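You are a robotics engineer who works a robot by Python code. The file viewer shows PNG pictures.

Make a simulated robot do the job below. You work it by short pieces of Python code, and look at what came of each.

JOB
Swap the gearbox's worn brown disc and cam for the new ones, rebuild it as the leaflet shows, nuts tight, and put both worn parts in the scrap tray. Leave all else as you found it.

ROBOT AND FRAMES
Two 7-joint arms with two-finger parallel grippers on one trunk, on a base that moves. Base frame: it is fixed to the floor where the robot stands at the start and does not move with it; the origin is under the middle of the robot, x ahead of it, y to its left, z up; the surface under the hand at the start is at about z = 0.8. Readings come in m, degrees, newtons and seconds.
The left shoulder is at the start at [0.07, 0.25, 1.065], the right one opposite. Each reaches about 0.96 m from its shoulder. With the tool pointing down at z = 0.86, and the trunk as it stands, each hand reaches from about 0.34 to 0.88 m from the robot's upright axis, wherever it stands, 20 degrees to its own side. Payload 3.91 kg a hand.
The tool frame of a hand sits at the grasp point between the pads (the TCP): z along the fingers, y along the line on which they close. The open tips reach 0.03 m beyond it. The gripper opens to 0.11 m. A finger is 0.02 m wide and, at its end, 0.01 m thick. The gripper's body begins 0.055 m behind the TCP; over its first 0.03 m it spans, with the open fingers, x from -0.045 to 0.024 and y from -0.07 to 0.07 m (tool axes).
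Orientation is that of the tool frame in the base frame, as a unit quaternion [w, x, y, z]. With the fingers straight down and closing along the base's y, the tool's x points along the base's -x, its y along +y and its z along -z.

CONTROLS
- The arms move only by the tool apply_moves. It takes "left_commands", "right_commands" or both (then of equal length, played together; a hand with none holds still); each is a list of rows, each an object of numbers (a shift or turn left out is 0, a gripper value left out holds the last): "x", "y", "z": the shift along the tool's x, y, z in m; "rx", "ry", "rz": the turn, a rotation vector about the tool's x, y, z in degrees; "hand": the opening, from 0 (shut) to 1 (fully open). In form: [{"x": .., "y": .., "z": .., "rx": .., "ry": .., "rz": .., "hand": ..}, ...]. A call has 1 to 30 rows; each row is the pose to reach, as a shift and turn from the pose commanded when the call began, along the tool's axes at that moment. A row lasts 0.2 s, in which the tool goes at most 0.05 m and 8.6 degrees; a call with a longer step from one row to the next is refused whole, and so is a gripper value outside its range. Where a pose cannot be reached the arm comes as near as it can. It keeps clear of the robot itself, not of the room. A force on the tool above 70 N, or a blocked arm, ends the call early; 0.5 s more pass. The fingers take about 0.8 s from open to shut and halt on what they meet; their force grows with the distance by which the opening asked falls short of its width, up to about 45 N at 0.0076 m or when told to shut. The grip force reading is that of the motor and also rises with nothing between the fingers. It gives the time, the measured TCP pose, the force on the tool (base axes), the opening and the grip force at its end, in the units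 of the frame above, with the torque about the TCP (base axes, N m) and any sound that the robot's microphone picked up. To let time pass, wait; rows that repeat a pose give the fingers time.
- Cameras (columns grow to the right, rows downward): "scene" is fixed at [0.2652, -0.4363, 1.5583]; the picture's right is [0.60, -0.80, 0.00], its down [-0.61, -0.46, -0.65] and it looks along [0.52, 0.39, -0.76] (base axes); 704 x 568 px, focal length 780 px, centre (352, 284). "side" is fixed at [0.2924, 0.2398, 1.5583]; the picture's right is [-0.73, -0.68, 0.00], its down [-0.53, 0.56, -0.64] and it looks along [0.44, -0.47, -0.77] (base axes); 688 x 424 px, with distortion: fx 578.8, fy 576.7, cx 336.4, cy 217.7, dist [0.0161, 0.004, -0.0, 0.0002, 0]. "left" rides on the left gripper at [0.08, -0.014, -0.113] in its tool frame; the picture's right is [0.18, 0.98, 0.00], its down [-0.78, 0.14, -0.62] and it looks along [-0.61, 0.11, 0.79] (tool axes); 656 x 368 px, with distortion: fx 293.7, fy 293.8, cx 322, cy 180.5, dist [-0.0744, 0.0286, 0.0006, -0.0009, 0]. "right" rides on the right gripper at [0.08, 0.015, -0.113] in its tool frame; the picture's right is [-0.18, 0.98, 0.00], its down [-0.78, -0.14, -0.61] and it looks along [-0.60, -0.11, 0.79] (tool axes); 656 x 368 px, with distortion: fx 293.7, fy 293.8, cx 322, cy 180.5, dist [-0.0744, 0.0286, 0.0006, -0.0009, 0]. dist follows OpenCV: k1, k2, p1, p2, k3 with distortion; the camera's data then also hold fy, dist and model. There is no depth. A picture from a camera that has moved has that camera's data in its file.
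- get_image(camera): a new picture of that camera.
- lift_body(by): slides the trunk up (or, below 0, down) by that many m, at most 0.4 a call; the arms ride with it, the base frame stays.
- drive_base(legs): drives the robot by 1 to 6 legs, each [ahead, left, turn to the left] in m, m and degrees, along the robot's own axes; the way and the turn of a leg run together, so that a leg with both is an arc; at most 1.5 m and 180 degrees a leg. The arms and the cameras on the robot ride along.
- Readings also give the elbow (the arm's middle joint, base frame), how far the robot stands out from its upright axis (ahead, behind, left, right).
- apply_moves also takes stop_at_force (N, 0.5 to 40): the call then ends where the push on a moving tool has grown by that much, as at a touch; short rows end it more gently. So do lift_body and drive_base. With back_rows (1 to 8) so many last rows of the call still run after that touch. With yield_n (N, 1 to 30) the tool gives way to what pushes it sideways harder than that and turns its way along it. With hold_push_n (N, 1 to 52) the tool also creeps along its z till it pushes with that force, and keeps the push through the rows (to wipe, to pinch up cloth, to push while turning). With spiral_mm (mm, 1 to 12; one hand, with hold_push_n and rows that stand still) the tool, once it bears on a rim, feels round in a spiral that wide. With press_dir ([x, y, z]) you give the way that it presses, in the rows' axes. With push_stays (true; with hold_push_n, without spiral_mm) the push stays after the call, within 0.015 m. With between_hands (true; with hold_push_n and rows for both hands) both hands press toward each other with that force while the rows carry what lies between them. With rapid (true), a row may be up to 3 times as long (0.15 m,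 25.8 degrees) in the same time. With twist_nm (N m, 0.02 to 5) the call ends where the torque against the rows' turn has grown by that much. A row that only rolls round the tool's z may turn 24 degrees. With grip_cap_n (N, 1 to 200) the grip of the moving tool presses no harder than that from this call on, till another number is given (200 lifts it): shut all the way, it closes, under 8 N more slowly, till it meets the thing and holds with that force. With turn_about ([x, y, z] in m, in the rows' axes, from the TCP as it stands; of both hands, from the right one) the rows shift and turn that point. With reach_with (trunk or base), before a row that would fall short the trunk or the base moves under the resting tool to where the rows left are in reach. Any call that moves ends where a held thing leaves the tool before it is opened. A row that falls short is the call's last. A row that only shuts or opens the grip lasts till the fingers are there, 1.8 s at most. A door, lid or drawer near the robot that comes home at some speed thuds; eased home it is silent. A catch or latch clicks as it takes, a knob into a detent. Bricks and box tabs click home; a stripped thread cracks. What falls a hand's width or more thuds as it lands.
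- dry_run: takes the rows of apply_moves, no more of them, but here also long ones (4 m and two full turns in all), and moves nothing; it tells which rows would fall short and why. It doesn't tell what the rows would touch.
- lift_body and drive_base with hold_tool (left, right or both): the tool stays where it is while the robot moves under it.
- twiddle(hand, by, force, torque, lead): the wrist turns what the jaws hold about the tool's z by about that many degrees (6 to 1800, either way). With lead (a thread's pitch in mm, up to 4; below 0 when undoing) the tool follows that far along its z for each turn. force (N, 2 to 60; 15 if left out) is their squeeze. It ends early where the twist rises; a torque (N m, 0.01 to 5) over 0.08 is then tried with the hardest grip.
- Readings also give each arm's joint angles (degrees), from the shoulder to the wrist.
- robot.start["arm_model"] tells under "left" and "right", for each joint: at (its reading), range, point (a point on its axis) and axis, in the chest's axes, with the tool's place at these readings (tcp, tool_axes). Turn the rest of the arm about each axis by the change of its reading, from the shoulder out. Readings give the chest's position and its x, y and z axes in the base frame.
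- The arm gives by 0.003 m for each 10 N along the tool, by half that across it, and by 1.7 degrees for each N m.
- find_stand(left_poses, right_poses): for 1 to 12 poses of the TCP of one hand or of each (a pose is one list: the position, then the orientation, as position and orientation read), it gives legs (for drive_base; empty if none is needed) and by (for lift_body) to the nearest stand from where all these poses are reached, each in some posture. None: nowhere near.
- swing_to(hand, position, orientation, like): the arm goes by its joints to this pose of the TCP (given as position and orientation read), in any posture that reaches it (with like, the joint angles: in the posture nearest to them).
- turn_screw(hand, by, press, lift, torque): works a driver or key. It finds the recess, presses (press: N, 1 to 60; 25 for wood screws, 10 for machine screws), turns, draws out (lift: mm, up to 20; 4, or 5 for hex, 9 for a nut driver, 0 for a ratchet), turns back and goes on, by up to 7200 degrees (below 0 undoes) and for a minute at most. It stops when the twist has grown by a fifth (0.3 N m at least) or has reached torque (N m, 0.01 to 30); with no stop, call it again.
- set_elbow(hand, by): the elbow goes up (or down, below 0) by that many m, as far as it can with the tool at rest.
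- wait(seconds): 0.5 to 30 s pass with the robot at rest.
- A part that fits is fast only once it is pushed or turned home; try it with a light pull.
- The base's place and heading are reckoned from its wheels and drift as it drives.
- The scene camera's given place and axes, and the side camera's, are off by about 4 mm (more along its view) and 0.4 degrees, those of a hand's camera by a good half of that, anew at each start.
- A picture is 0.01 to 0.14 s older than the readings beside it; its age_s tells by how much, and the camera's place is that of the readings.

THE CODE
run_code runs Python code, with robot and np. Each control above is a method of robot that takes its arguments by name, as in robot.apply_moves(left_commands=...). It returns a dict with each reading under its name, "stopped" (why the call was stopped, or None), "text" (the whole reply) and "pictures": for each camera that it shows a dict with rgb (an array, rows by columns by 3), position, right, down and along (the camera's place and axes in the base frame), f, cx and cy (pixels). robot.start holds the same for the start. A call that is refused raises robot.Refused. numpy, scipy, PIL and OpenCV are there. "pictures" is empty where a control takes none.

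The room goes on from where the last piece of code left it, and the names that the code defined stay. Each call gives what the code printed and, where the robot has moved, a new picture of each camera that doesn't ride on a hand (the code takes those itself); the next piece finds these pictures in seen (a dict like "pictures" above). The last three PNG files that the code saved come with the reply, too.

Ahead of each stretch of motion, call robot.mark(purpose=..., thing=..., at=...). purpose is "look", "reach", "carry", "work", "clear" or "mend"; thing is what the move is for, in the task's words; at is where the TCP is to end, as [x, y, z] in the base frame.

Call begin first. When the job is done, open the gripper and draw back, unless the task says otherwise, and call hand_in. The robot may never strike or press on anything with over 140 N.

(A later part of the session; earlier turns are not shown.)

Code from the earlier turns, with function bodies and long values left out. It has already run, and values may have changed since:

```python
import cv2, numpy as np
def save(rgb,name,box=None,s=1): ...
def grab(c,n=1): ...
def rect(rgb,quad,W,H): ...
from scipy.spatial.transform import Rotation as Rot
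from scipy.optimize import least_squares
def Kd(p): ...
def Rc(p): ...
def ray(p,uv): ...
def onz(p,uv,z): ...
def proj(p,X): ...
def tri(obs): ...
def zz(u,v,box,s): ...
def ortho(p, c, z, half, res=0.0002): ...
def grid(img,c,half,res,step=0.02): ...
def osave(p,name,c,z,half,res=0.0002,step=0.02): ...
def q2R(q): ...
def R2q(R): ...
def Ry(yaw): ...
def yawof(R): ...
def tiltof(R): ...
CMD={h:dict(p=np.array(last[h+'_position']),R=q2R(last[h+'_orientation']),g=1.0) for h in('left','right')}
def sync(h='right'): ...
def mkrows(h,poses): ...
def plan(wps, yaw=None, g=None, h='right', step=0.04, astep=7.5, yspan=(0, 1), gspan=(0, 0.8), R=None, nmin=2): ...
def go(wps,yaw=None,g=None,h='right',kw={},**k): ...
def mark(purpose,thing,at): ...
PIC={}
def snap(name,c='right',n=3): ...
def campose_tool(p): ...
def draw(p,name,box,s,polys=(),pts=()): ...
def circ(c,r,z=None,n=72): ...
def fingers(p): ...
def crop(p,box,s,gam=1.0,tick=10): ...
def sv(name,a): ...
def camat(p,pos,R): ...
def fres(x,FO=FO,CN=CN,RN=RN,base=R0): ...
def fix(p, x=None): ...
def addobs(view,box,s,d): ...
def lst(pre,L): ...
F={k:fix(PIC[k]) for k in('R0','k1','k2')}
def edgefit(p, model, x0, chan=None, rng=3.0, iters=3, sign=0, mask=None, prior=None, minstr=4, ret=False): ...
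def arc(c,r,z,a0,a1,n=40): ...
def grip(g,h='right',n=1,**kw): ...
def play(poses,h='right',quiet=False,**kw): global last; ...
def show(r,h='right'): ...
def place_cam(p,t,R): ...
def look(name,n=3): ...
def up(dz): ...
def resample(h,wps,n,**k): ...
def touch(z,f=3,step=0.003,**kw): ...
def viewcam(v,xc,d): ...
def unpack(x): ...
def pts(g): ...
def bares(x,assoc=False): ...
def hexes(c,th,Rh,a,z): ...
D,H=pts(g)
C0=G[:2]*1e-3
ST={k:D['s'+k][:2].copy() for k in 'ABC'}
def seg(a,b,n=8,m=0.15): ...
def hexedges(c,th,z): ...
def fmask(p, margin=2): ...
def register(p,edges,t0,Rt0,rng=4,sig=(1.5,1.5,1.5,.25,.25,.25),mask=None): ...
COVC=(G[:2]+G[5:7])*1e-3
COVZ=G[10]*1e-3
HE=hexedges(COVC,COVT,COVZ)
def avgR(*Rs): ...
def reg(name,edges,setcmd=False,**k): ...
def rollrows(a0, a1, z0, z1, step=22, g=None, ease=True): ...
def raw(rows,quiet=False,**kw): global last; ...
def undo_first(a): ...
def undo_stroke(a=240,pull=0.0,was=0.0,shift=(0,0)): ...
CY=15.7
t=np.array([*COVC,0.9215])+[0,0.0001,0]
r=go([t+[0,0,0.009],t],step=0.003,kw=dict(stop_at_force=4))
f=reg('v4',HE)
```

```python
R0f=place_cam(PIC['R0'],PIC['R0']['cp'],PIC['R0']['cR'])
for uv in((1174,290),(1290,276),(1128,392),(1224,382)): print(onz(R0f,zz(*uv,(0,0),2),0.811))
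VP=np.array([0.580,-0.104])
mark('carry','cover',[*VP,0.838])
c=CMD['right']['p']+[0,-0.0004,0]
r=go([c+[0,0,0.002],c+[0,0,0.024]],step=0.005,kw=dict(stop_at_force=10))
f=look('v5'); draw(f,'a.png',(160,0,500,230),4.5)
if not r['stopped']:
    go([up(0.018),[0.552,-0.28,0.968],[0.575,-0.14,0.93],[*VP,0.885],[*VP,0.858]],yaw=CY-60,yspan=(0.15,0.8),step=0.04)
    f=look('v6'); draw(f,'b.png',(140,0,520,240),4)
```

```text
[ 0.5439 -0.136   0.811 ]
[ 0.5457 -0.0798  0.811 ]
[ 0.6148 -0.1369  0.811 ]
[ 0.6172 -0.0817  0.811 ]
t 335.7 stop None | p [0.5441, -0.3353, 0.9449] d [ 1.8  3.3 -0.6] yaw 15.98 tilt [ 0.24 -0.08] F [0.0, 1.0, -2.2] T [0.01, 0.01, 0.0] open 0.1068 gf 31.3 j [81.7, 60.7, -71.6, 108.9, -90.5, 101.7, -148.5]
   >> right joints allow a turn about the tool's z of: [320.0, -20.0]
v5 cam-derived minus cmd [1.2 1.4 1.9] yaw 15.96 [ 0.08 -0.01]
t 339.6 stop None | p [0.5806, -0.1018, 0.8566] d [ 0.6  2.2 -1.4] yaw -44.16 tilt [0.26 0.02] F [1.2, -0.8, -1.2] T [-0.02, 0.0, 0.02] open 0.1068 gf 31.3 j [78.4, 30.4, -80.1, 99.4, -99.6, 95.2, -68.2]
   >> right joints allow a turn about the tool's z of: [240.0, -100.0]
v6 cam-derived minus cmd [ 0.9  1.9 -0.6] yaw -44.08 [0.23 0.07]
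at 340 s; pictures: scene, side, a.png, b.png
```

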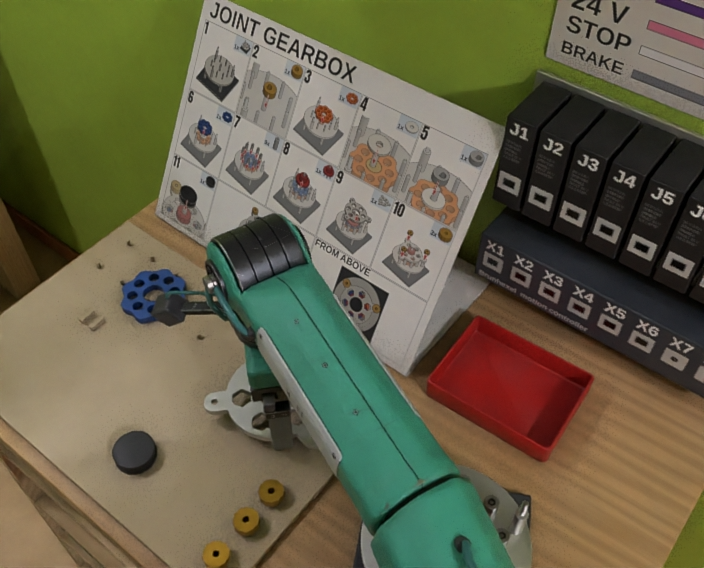

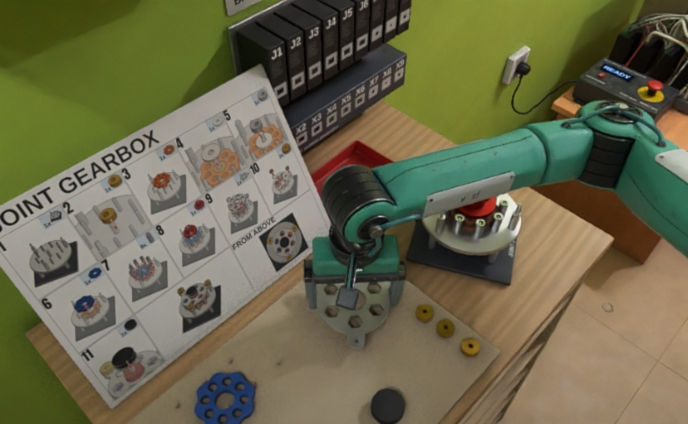

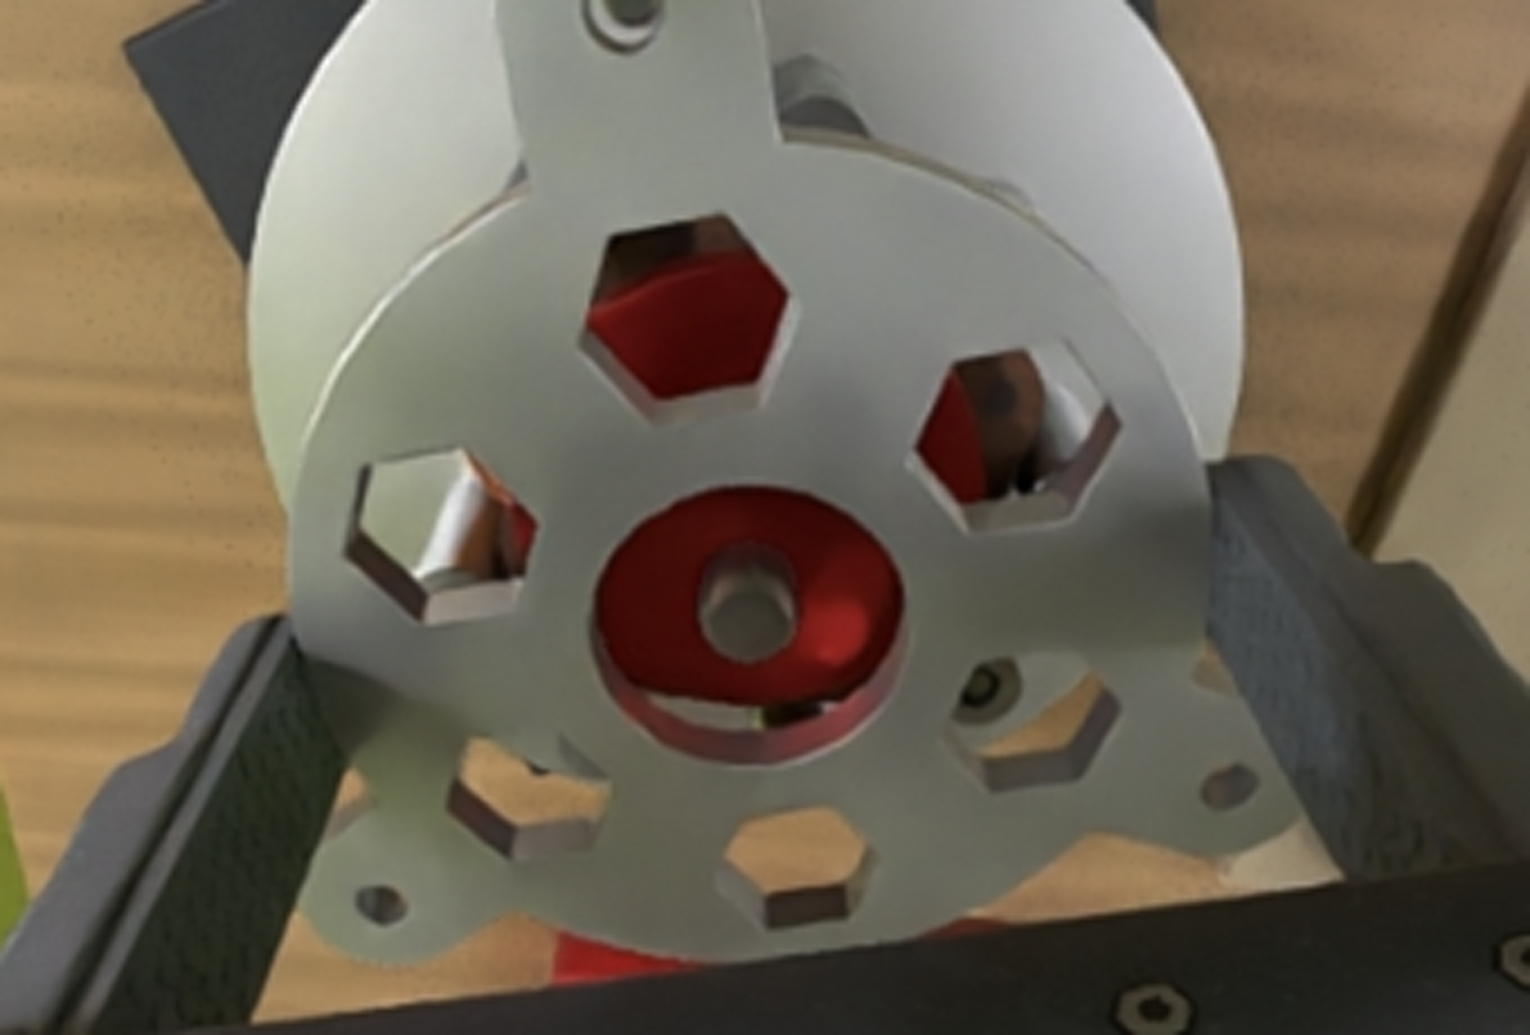

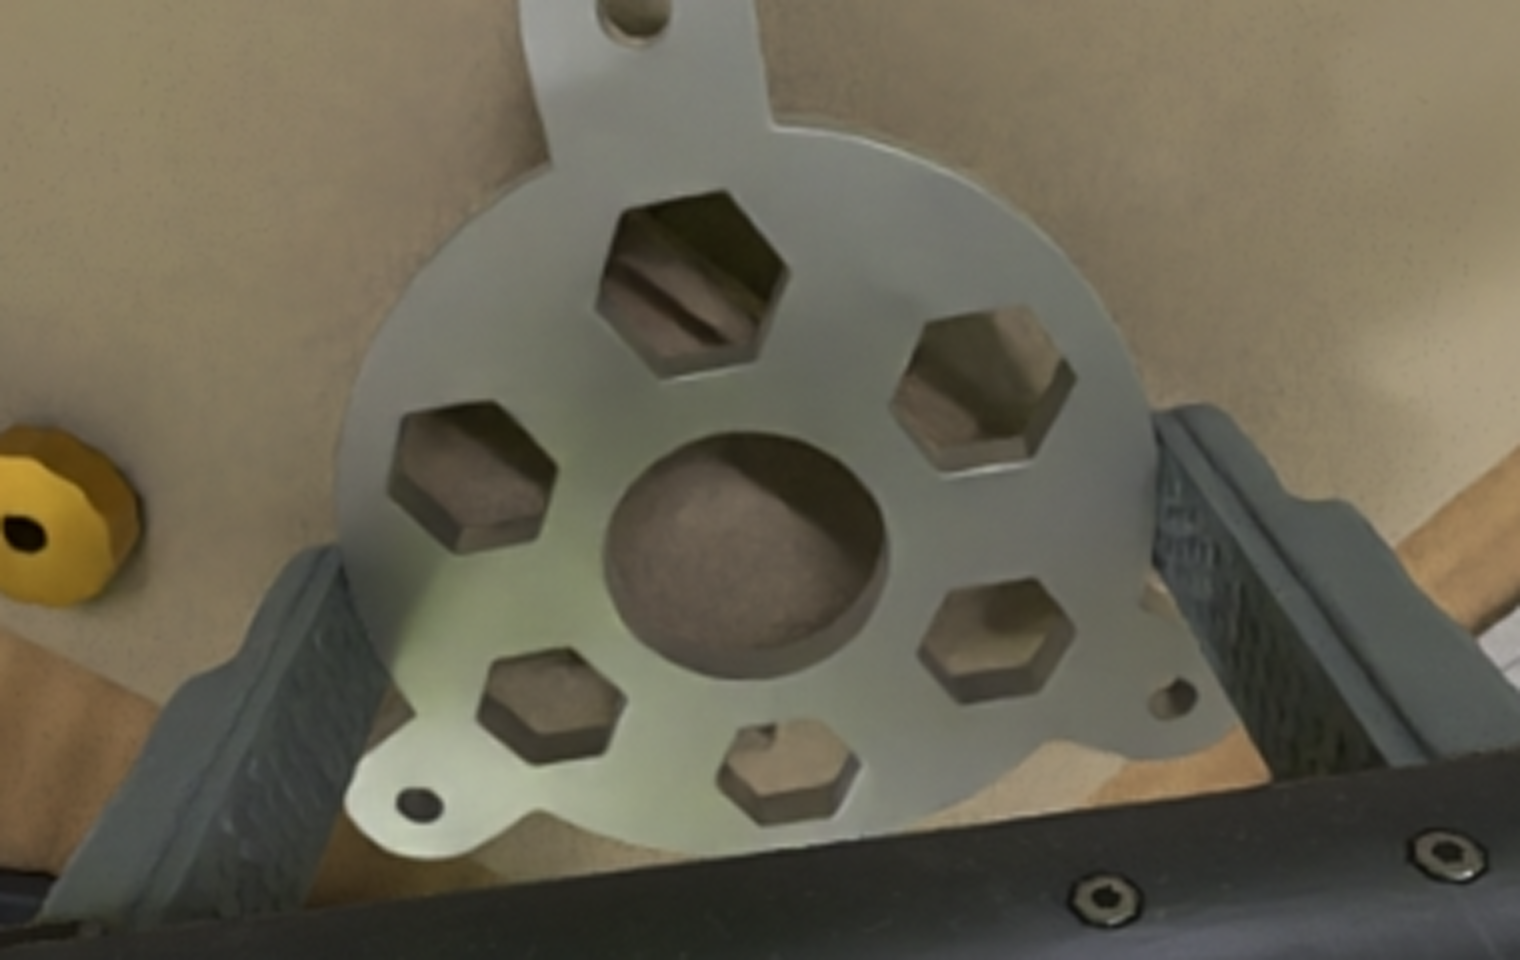

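```python
VP=np.array([0.580,-0.106])
go([[*VP,0.846]],step=0.008)
r=touch(0.832,f=4); VPZ=CMD['right']['p'].copy(); print(VPZ)
f=look('v7'); draw(f,'a.png',(140,0,520,240),4)
```

```text
t 340.4 stop None | p [0.5806, -0.102, 0.8444] d [ 0.6  4.  -1.6] yaw -44.16 tilt [ 0.36 -0.02] F [0.1, 0.1, -2.1] T [-0.01, 0.02, -0.02] open 0.1068 gf 31.9 j [77.5, 30.6, -80.7, 99.2, -100.5, 94.3, -68.6]
   >> right joints allow a turn about the tool's z of: [240.0, -100.0]
t 341.4 stop stopped in row 3 (right hand): the force on the tool changed by as much as was asked; the commanded pose now lies on the row's line, as far along as the tool got | p [0.5809, -0.1029, 0.8449] d [ 0.9  3.1 -0.8] yaw -44.16 tilt [ 0.21 -0.09] F [0.7, 0.5, -0.8] T [-0.04, 0.04, -0.02] open 0.1068 gf 31.3 j [77.4, 30.6, -80.8, 99.2, -100.6, 94.2, -68.6]
   >> right joints allow a turn about the tool's z of: [250.0, -100.0] / stopped in row 3 (right hand): the force on the tool changed by as much as was asked; the commanded pose now lies on the row's line, as far along as the tool got
[ 0.58   -0.106   0.8457]
v7 cam-derived minus cmd [ 0.1  3.7 -1.7] yaw -44.04 [ 0.14 -0.08]
at 341 s; pictures: scene, side, a.png
```

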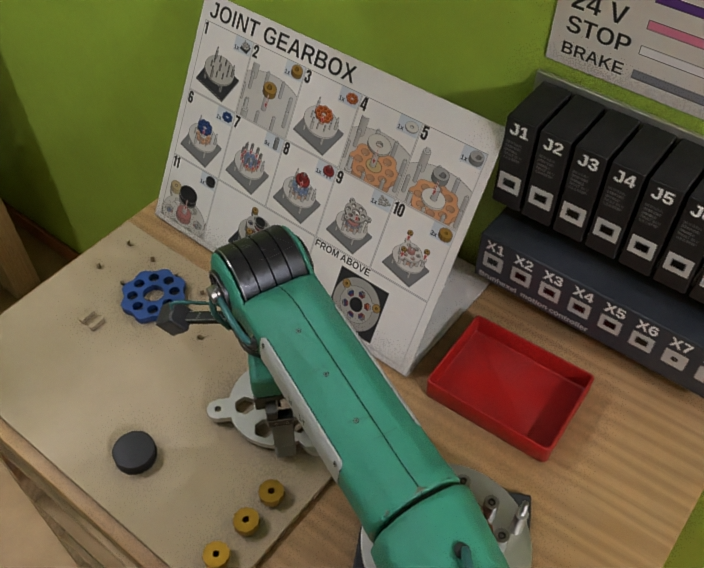

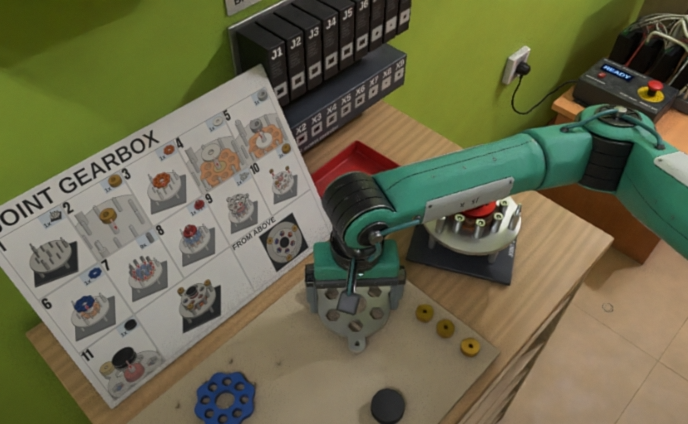

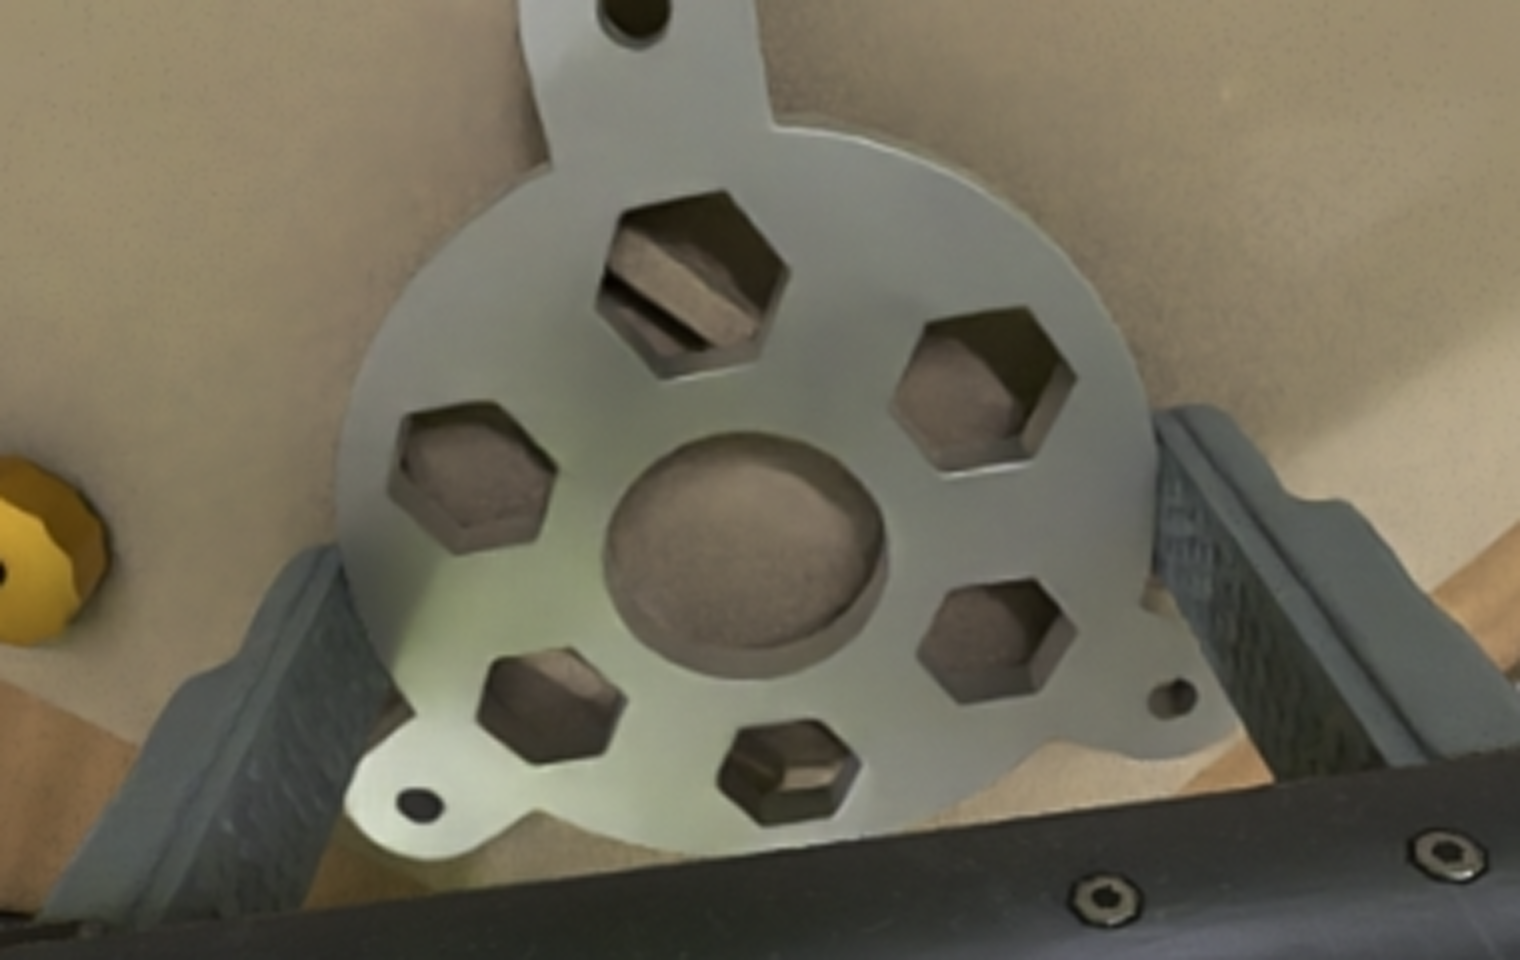

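```python
mark('clear','cover',up(0.02))
grip(1.0,n=2)
f=look('v8')
mark('reach','red carrier',[*C0,0.927])
go([up(0.012),up(0.04),[0.565,-0.19,0.955],[0.545,-0.31,0.975],[*C0,0.962]],yaw=-30,g=0.85,gspan=(0.3,0.8),yspan=(0.2,0.9),step=0.04)
f=look('r1')
draw(f,'a.png',(160,0,500,230),4.5,[circ(ST[k],0.002,0.9136) for k in 'ABC']+[circ(C0,0.005,0.922)])
draw(F['v8'],'b.png',(140,0,520,240),3)
```

```text
t 342.1 stop None | p [0.581, -0.1027, 0.8451] d [ 1.   3.3 -0.6] yaw -44.05 tilt [ 0.06 -0.15] F [0.4, 0.2, -0.2] T [-0.01, 0.01, 0.01] open 0.1098 gf 0.0 j [77.5, 30.5, -80.8, 99.1, -100.5, 94.3, -68.6]
   >> right joints allow a turn about the tool's z of: [250.0, -100.0]
v8 cam-derived minus cmd [ 0.1  3.9 -1.4] yaw -44.04 [ 0.07 -0.16]
t 344.7 stop None | p [0.5438, -0.3348, 0.9606] d [ 1.2  3.5 -1.4] yaw -29.91 tilt [-0.11  0.03] F [0.4, -0.6, 0.0] T [0.01, 0.01, -0.01] open 0.0931 gf 0.0 j [82.9, 60.3, -70.7, 108.4, -89.2, 103.5, -102.4]
   >> right joints allow a turn about the tool's z of: [270.0, -70.0]
r1 cam-derived minus cmd [ 0.5  2.1 -0.6] yaw -29.76 [-0.1   0.16]
at 345 s; pictures: scene, side, a.png, b.png
```

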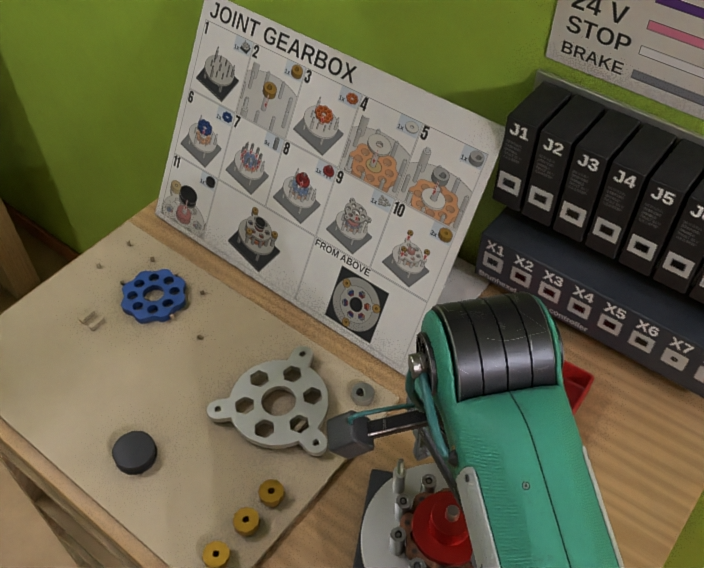

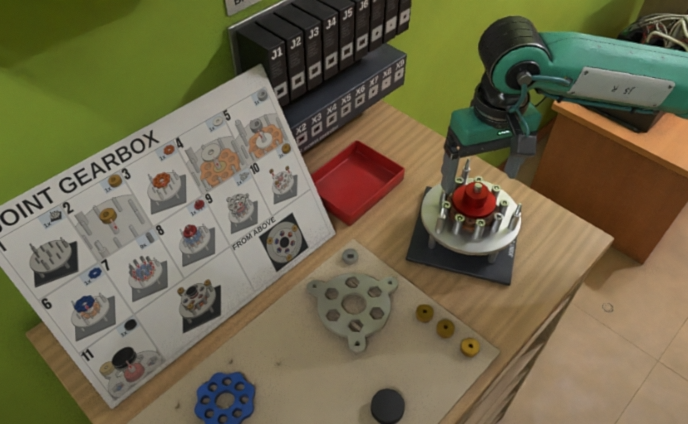

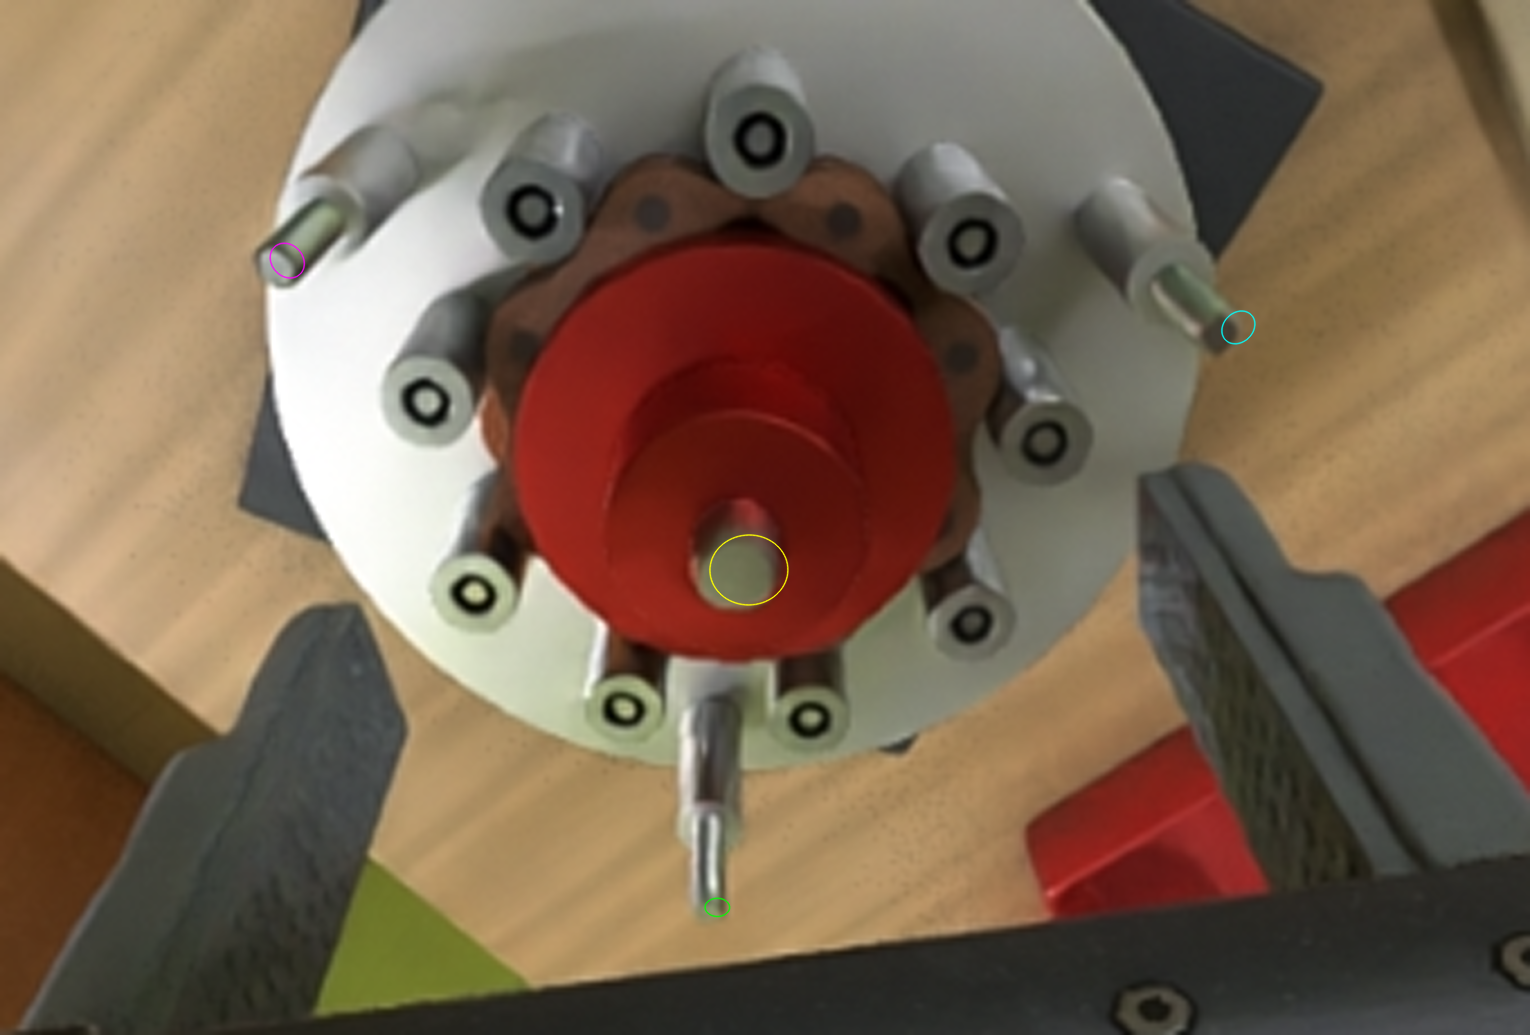

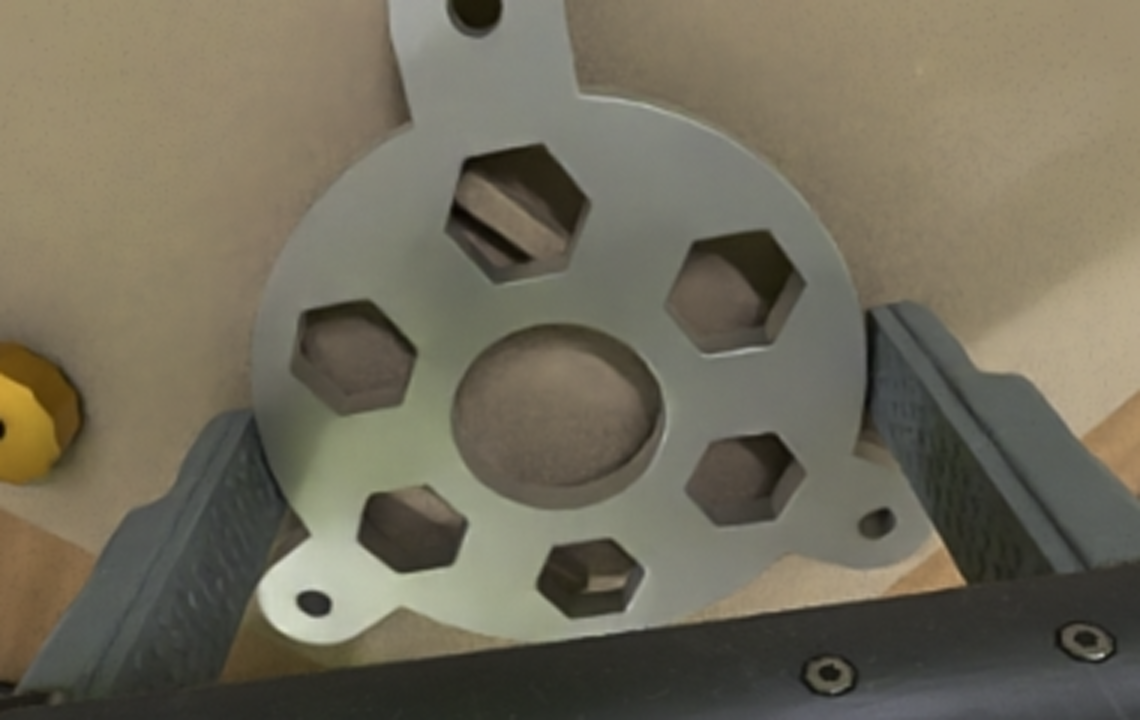

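```python
b=(160,0)
pins=[zz(*q,b,4.5) for q in[(761,141),(972,243),(1044,442),(971,623),(810,719),(624,708),(473,593),(426,402),(533,211)]]
stu={'C':zz(281,264,b,4.5),'B':zz(1219,334,b,4.5),'A':zz(709,909,b,4.5)}; sh=zz(738,573,b,4.5)
STm={k:D['s'+k][:2] for k in 'ABC'}
p=PIC['r1']
def camd(p,d): return place_cam(p,p['cp']+d[:3]*1e-3,Rot.from_rotvec(d[3:6],degrees=True).as_matrix()@p['cR'])
def res(x):
    c=camd(p,x); t=np.radians(x[8]-40*np.arange(9))
    Pn=np.c_[C0[0]+x[6]*1e-3*np.cos(t),C0[1]+x[6]*1e-3*np.sin(t),np.full(9,x[7]*1e-3)]
    r=[((proj(c,Pn)-pins)/0.2).ravel()]+[(proj(c,[*STm[k],0.9136])[0]-stu[k])/0.4 for k in 'ABC']+[(proj(c,[*C0,0.9221])[0]-sh)/0.4]
    return np.r_[np.concatenate(r),x[:6]/[1.5,1.5,1.5,.2,.2,.2]]
s=least_squares(res,np.r_[np.zeros(6),45,890,135.7]); print(s.x,np.sqrt(np.mean(s.fun**2)),np.sqrt(np.diag(np.linalg.inv(s.jac.T@s.jac))))
F['r1']=f=camd(p,s.x); PR,PZ,PT=s.x[6]*1e-3,s.x[7]*1e-3,s.x[8]
PINS=np.array([[C0[0]+PR*np.cos(t),C0[1]+PR*np.sin(t)] for t in np.radians(PT-40*np.arange(9))])
fm=fmask(p)
print('roller',edgefit(f,lambda y:[circ(q,y[0],y[1],24) for q in PINS],[0.0065,PZ],rng=2,mask=fm))
print('base',edgefit(f,lambda y:[arc(C0,y[0],y[1],-150,-60),arc(C0,y[0],y[1],-30,100),arc(C0,y[0],y[1],170,210)],[0.08,0.856],rng=6,mask=fm))
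print('flange',edgefit(f,lambda y:[arc(C0,y[0],y[1],-140,80)],[0.033,0.889],rng=6,mask=fm))
print('hub',edgefit(f,lambda y:[circ(C0,y[0],y[1])],[0.018,0.909],rng=3,mask=fm))
draw(f,'a.png',(200,0,460,210),6,[circ(q,0.0065,PZ) for q in PINS]+[circ(C0,0.018,0.909),circ(C0,0.033,0.889),circ(C0,0.08,0.856)])
D1=grab('side',6); sv('b.png',crop(D1,(410,140,540,270),9,0.8))
```

```text
[  0.1922   1.427    0.9469   0.3073  -0.0369   0.1555  45.8872 889.9834 135.7681] 0.6469441493551126 [0.1967 0.1912 0.3461 0.1362 0.14   0.1087 0.1128 0.3484 0.1202]
roller (array([0.0069, 0.8904]), (223, 225, 0.2))
base (array([0.0771, 0.8593]), (96, 120, 0.31))
flange (array([0.0327, 0.8905]), (38, 40, 0.25))
hub (array([0.0179, 0.9118]), (51, 73, 0.28))
at 345 s; pictures: a.png, b.png
```

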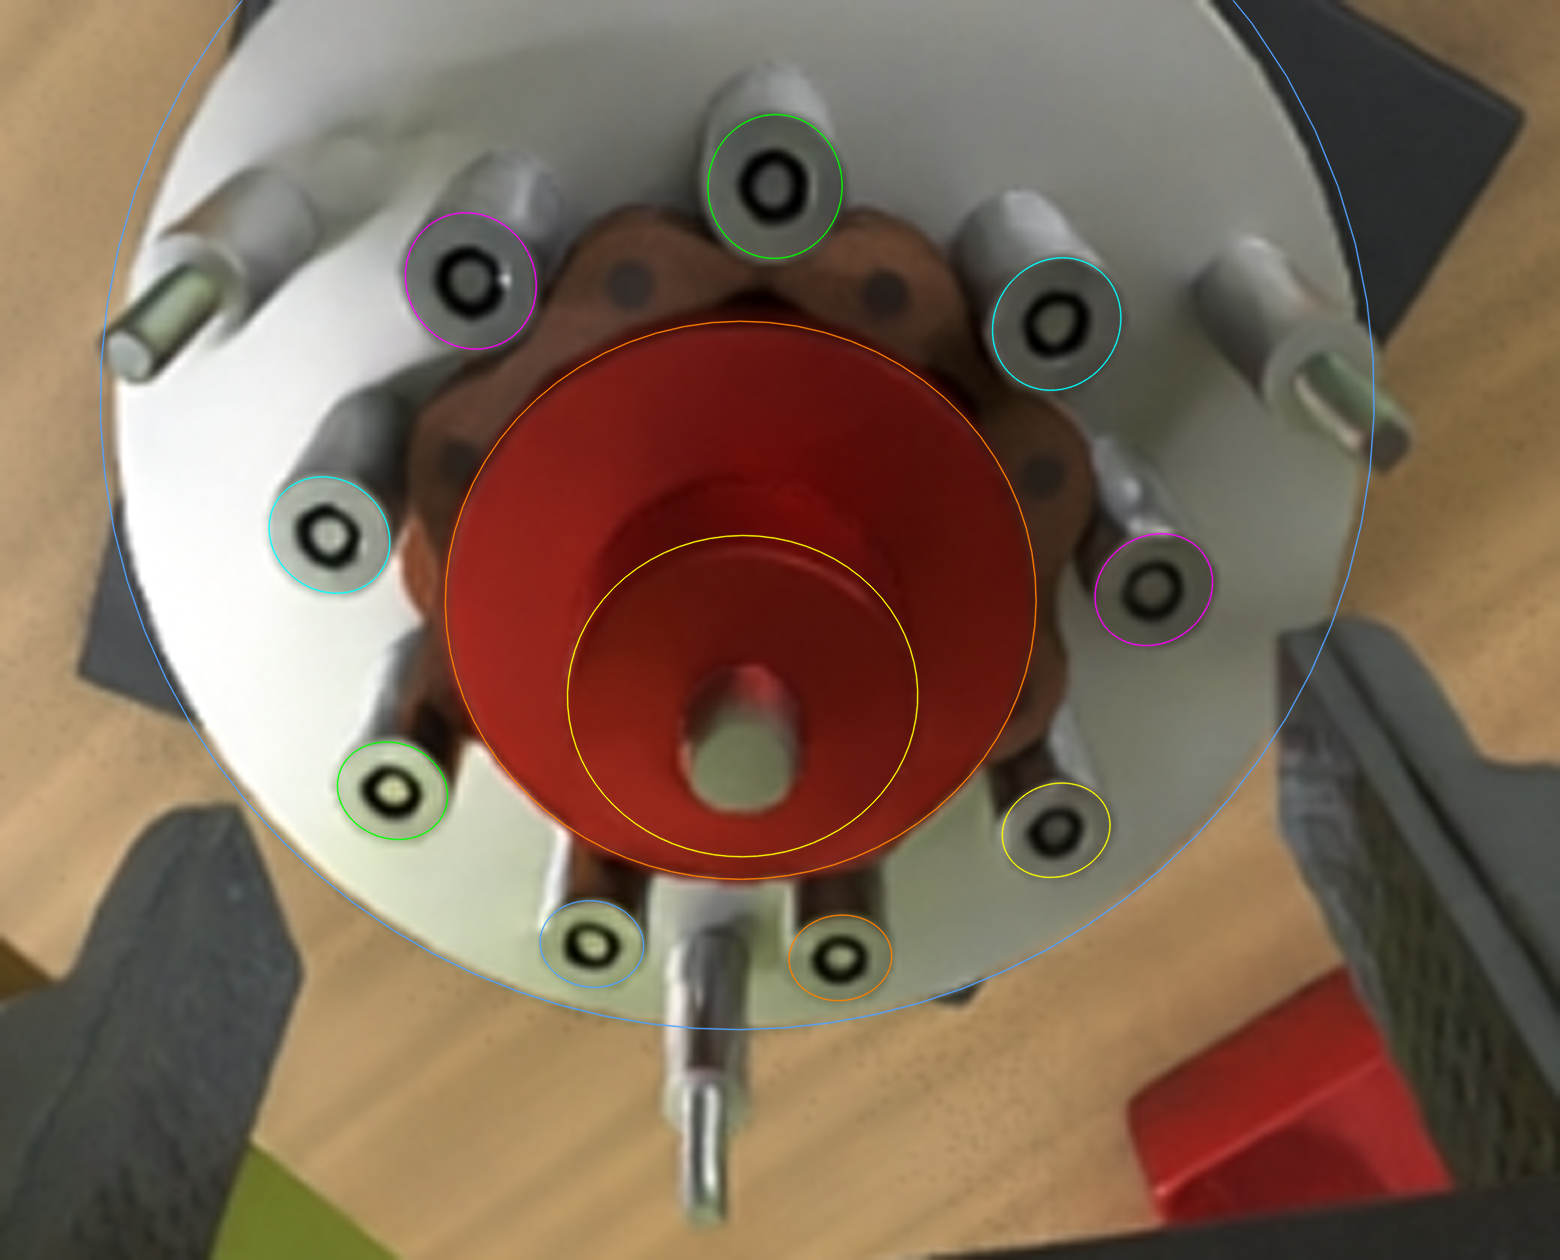

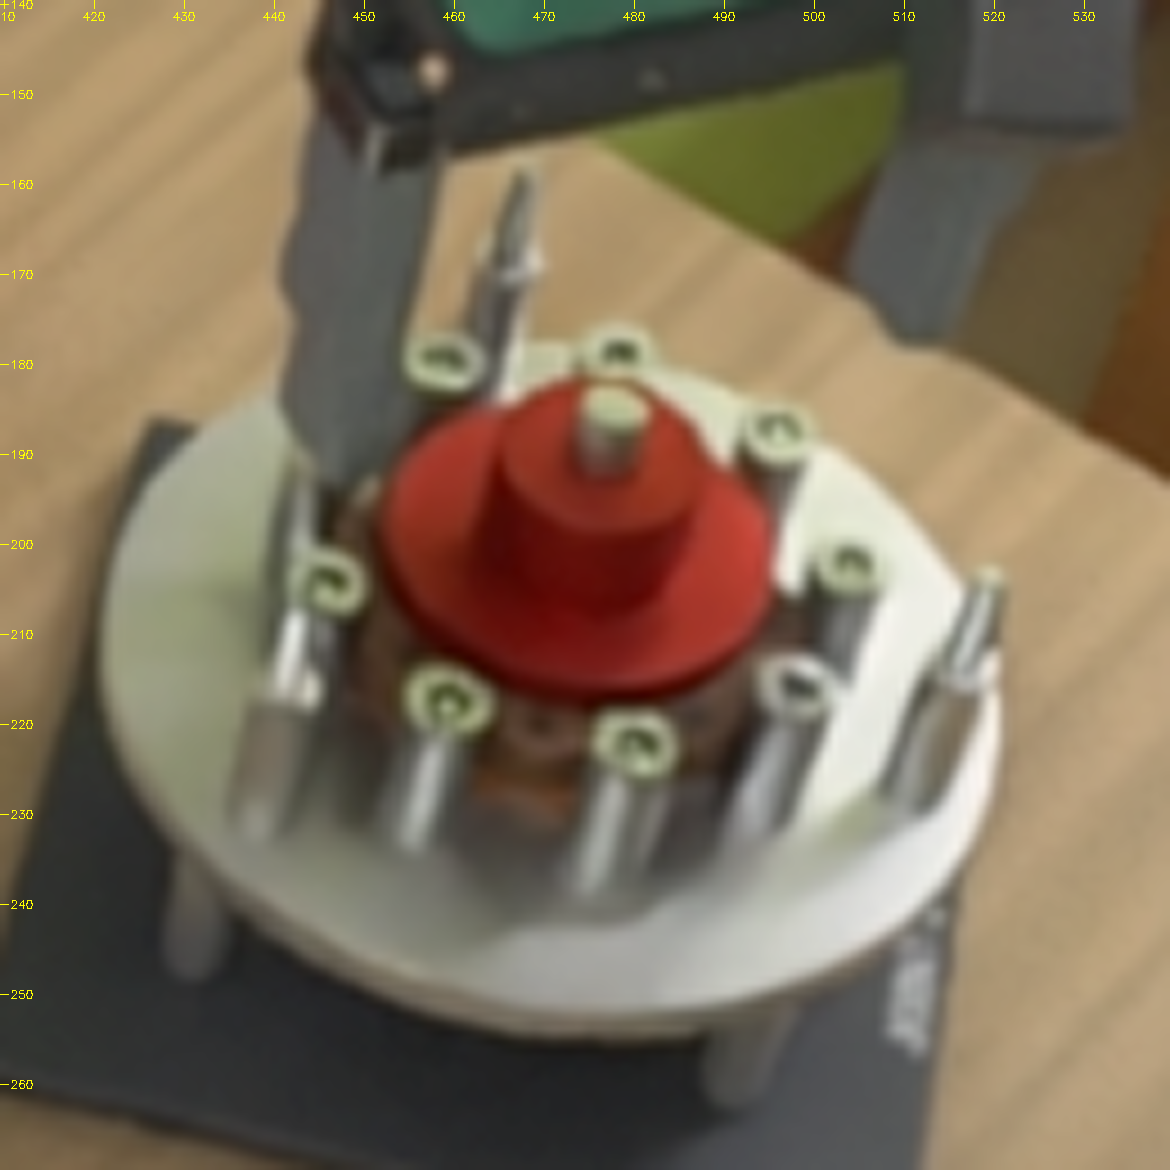

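```python
RE=[circ(q,0.0069,0.8904,24) for q in PINS]
CMD['right']['p']=F['r1']['tp']-[0,0.0003,0.0005]
RY=-30
mark('reach','red carrier',[*C0,0.925])
go([[*C0,0.945],[*C0,0.925]],g=0.46,step=0.015,gspan=(0,0.6))
grip(0.0,grip_cap_n=30)
f=look('r2'); f=reg('r2',RE); draw(f,'a.png',(200,0,460,230),5,RE)
RP=np.array([0.52,0.01])
mark('carry','red carrier',[*RP,0.873])
r=go([up(0.045)],step=0.005,kw=dict(stop_at_force=12))
f=look('r3'); f=reg('r3',RE); draw(f,'b.png',(200,0,460,230),5)
D2=grab('side',4); sv('c.png',crop(D2,(410,120,540,270),8,0.8))
```

```text
t 346.1 stop None | p [0.5441, -0.3377, 0.9224] d [ 1.5  0.6 -2.6] yaw -29.80 tilt [ 0.05 -0.25] F [-0.4, -0.2, 0.7] T [-0.01, 0.03, 0.03] open 0.0512 gf 0.0 j [79.3, 61.0, -72.0, 109.2, -92.4, 99.8, -103.0]
   >> right joints allow a turn about the tool's z of: [270.0, -60.0]
t 347.1 stop None | p [0.5446, -0.338, 0.9231] d [ 2.   0.3 -1.9] yaw -29.77 tilt [0.36 0.02] F [-0.5, 0.3, 1.5] T [0.07, -0.04, -0.02] open 0.0354 gf 26.9 j [79.3, 61.2, -71.9, 109.2, -92.3, 99.5, -103.2]
   >> right joints allow a turn about the tool's z of: [270.0, -60.0]
r2 cam-derived minus cmd [ 1.  -0.2 -0.5] yaw -29.78 [0.34 0.03]
register: dev [-0.18 -0.5   1.3  -0.11  0.    0.03] (155, 225, 0.21)
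r2 registered minus cmd [ 0.57 -0.76  0.78] yaw -29.97 tilt [-0.   -0.11]
t 350.0 stop None | p [0.5439, -0.3378, 0.9668] d [ 1.3  0.5 -3.2] yaw -29.77 tilt [ 0.33 -0.09] F [0.2, 0.0, -0.9] T [-0.01, -0.01, 0.01] open 0.0356 gf 26.7 j [82.9, 60.4, -69.6, 108.5, -89.1, 104.3, -102.6]
   >> right joints allow a turn about the tool's z of: [270.0, -70.0]
r3 cam-derived minus cmd [ 0.9 -1.  -1.6] yaw -29.85 [0.18 0.04]
register: dev [-0.35  0.49  1.09 -0.11  0.06  0.01] (140, 225, 0.2)
r3 registered minus cmd [ 0.14  0.02 -0.26] yaw -29.99 tilt [-0.06 -0.11]
at 350 s; pictures: scene, side, a.png, b.png, c.png
```

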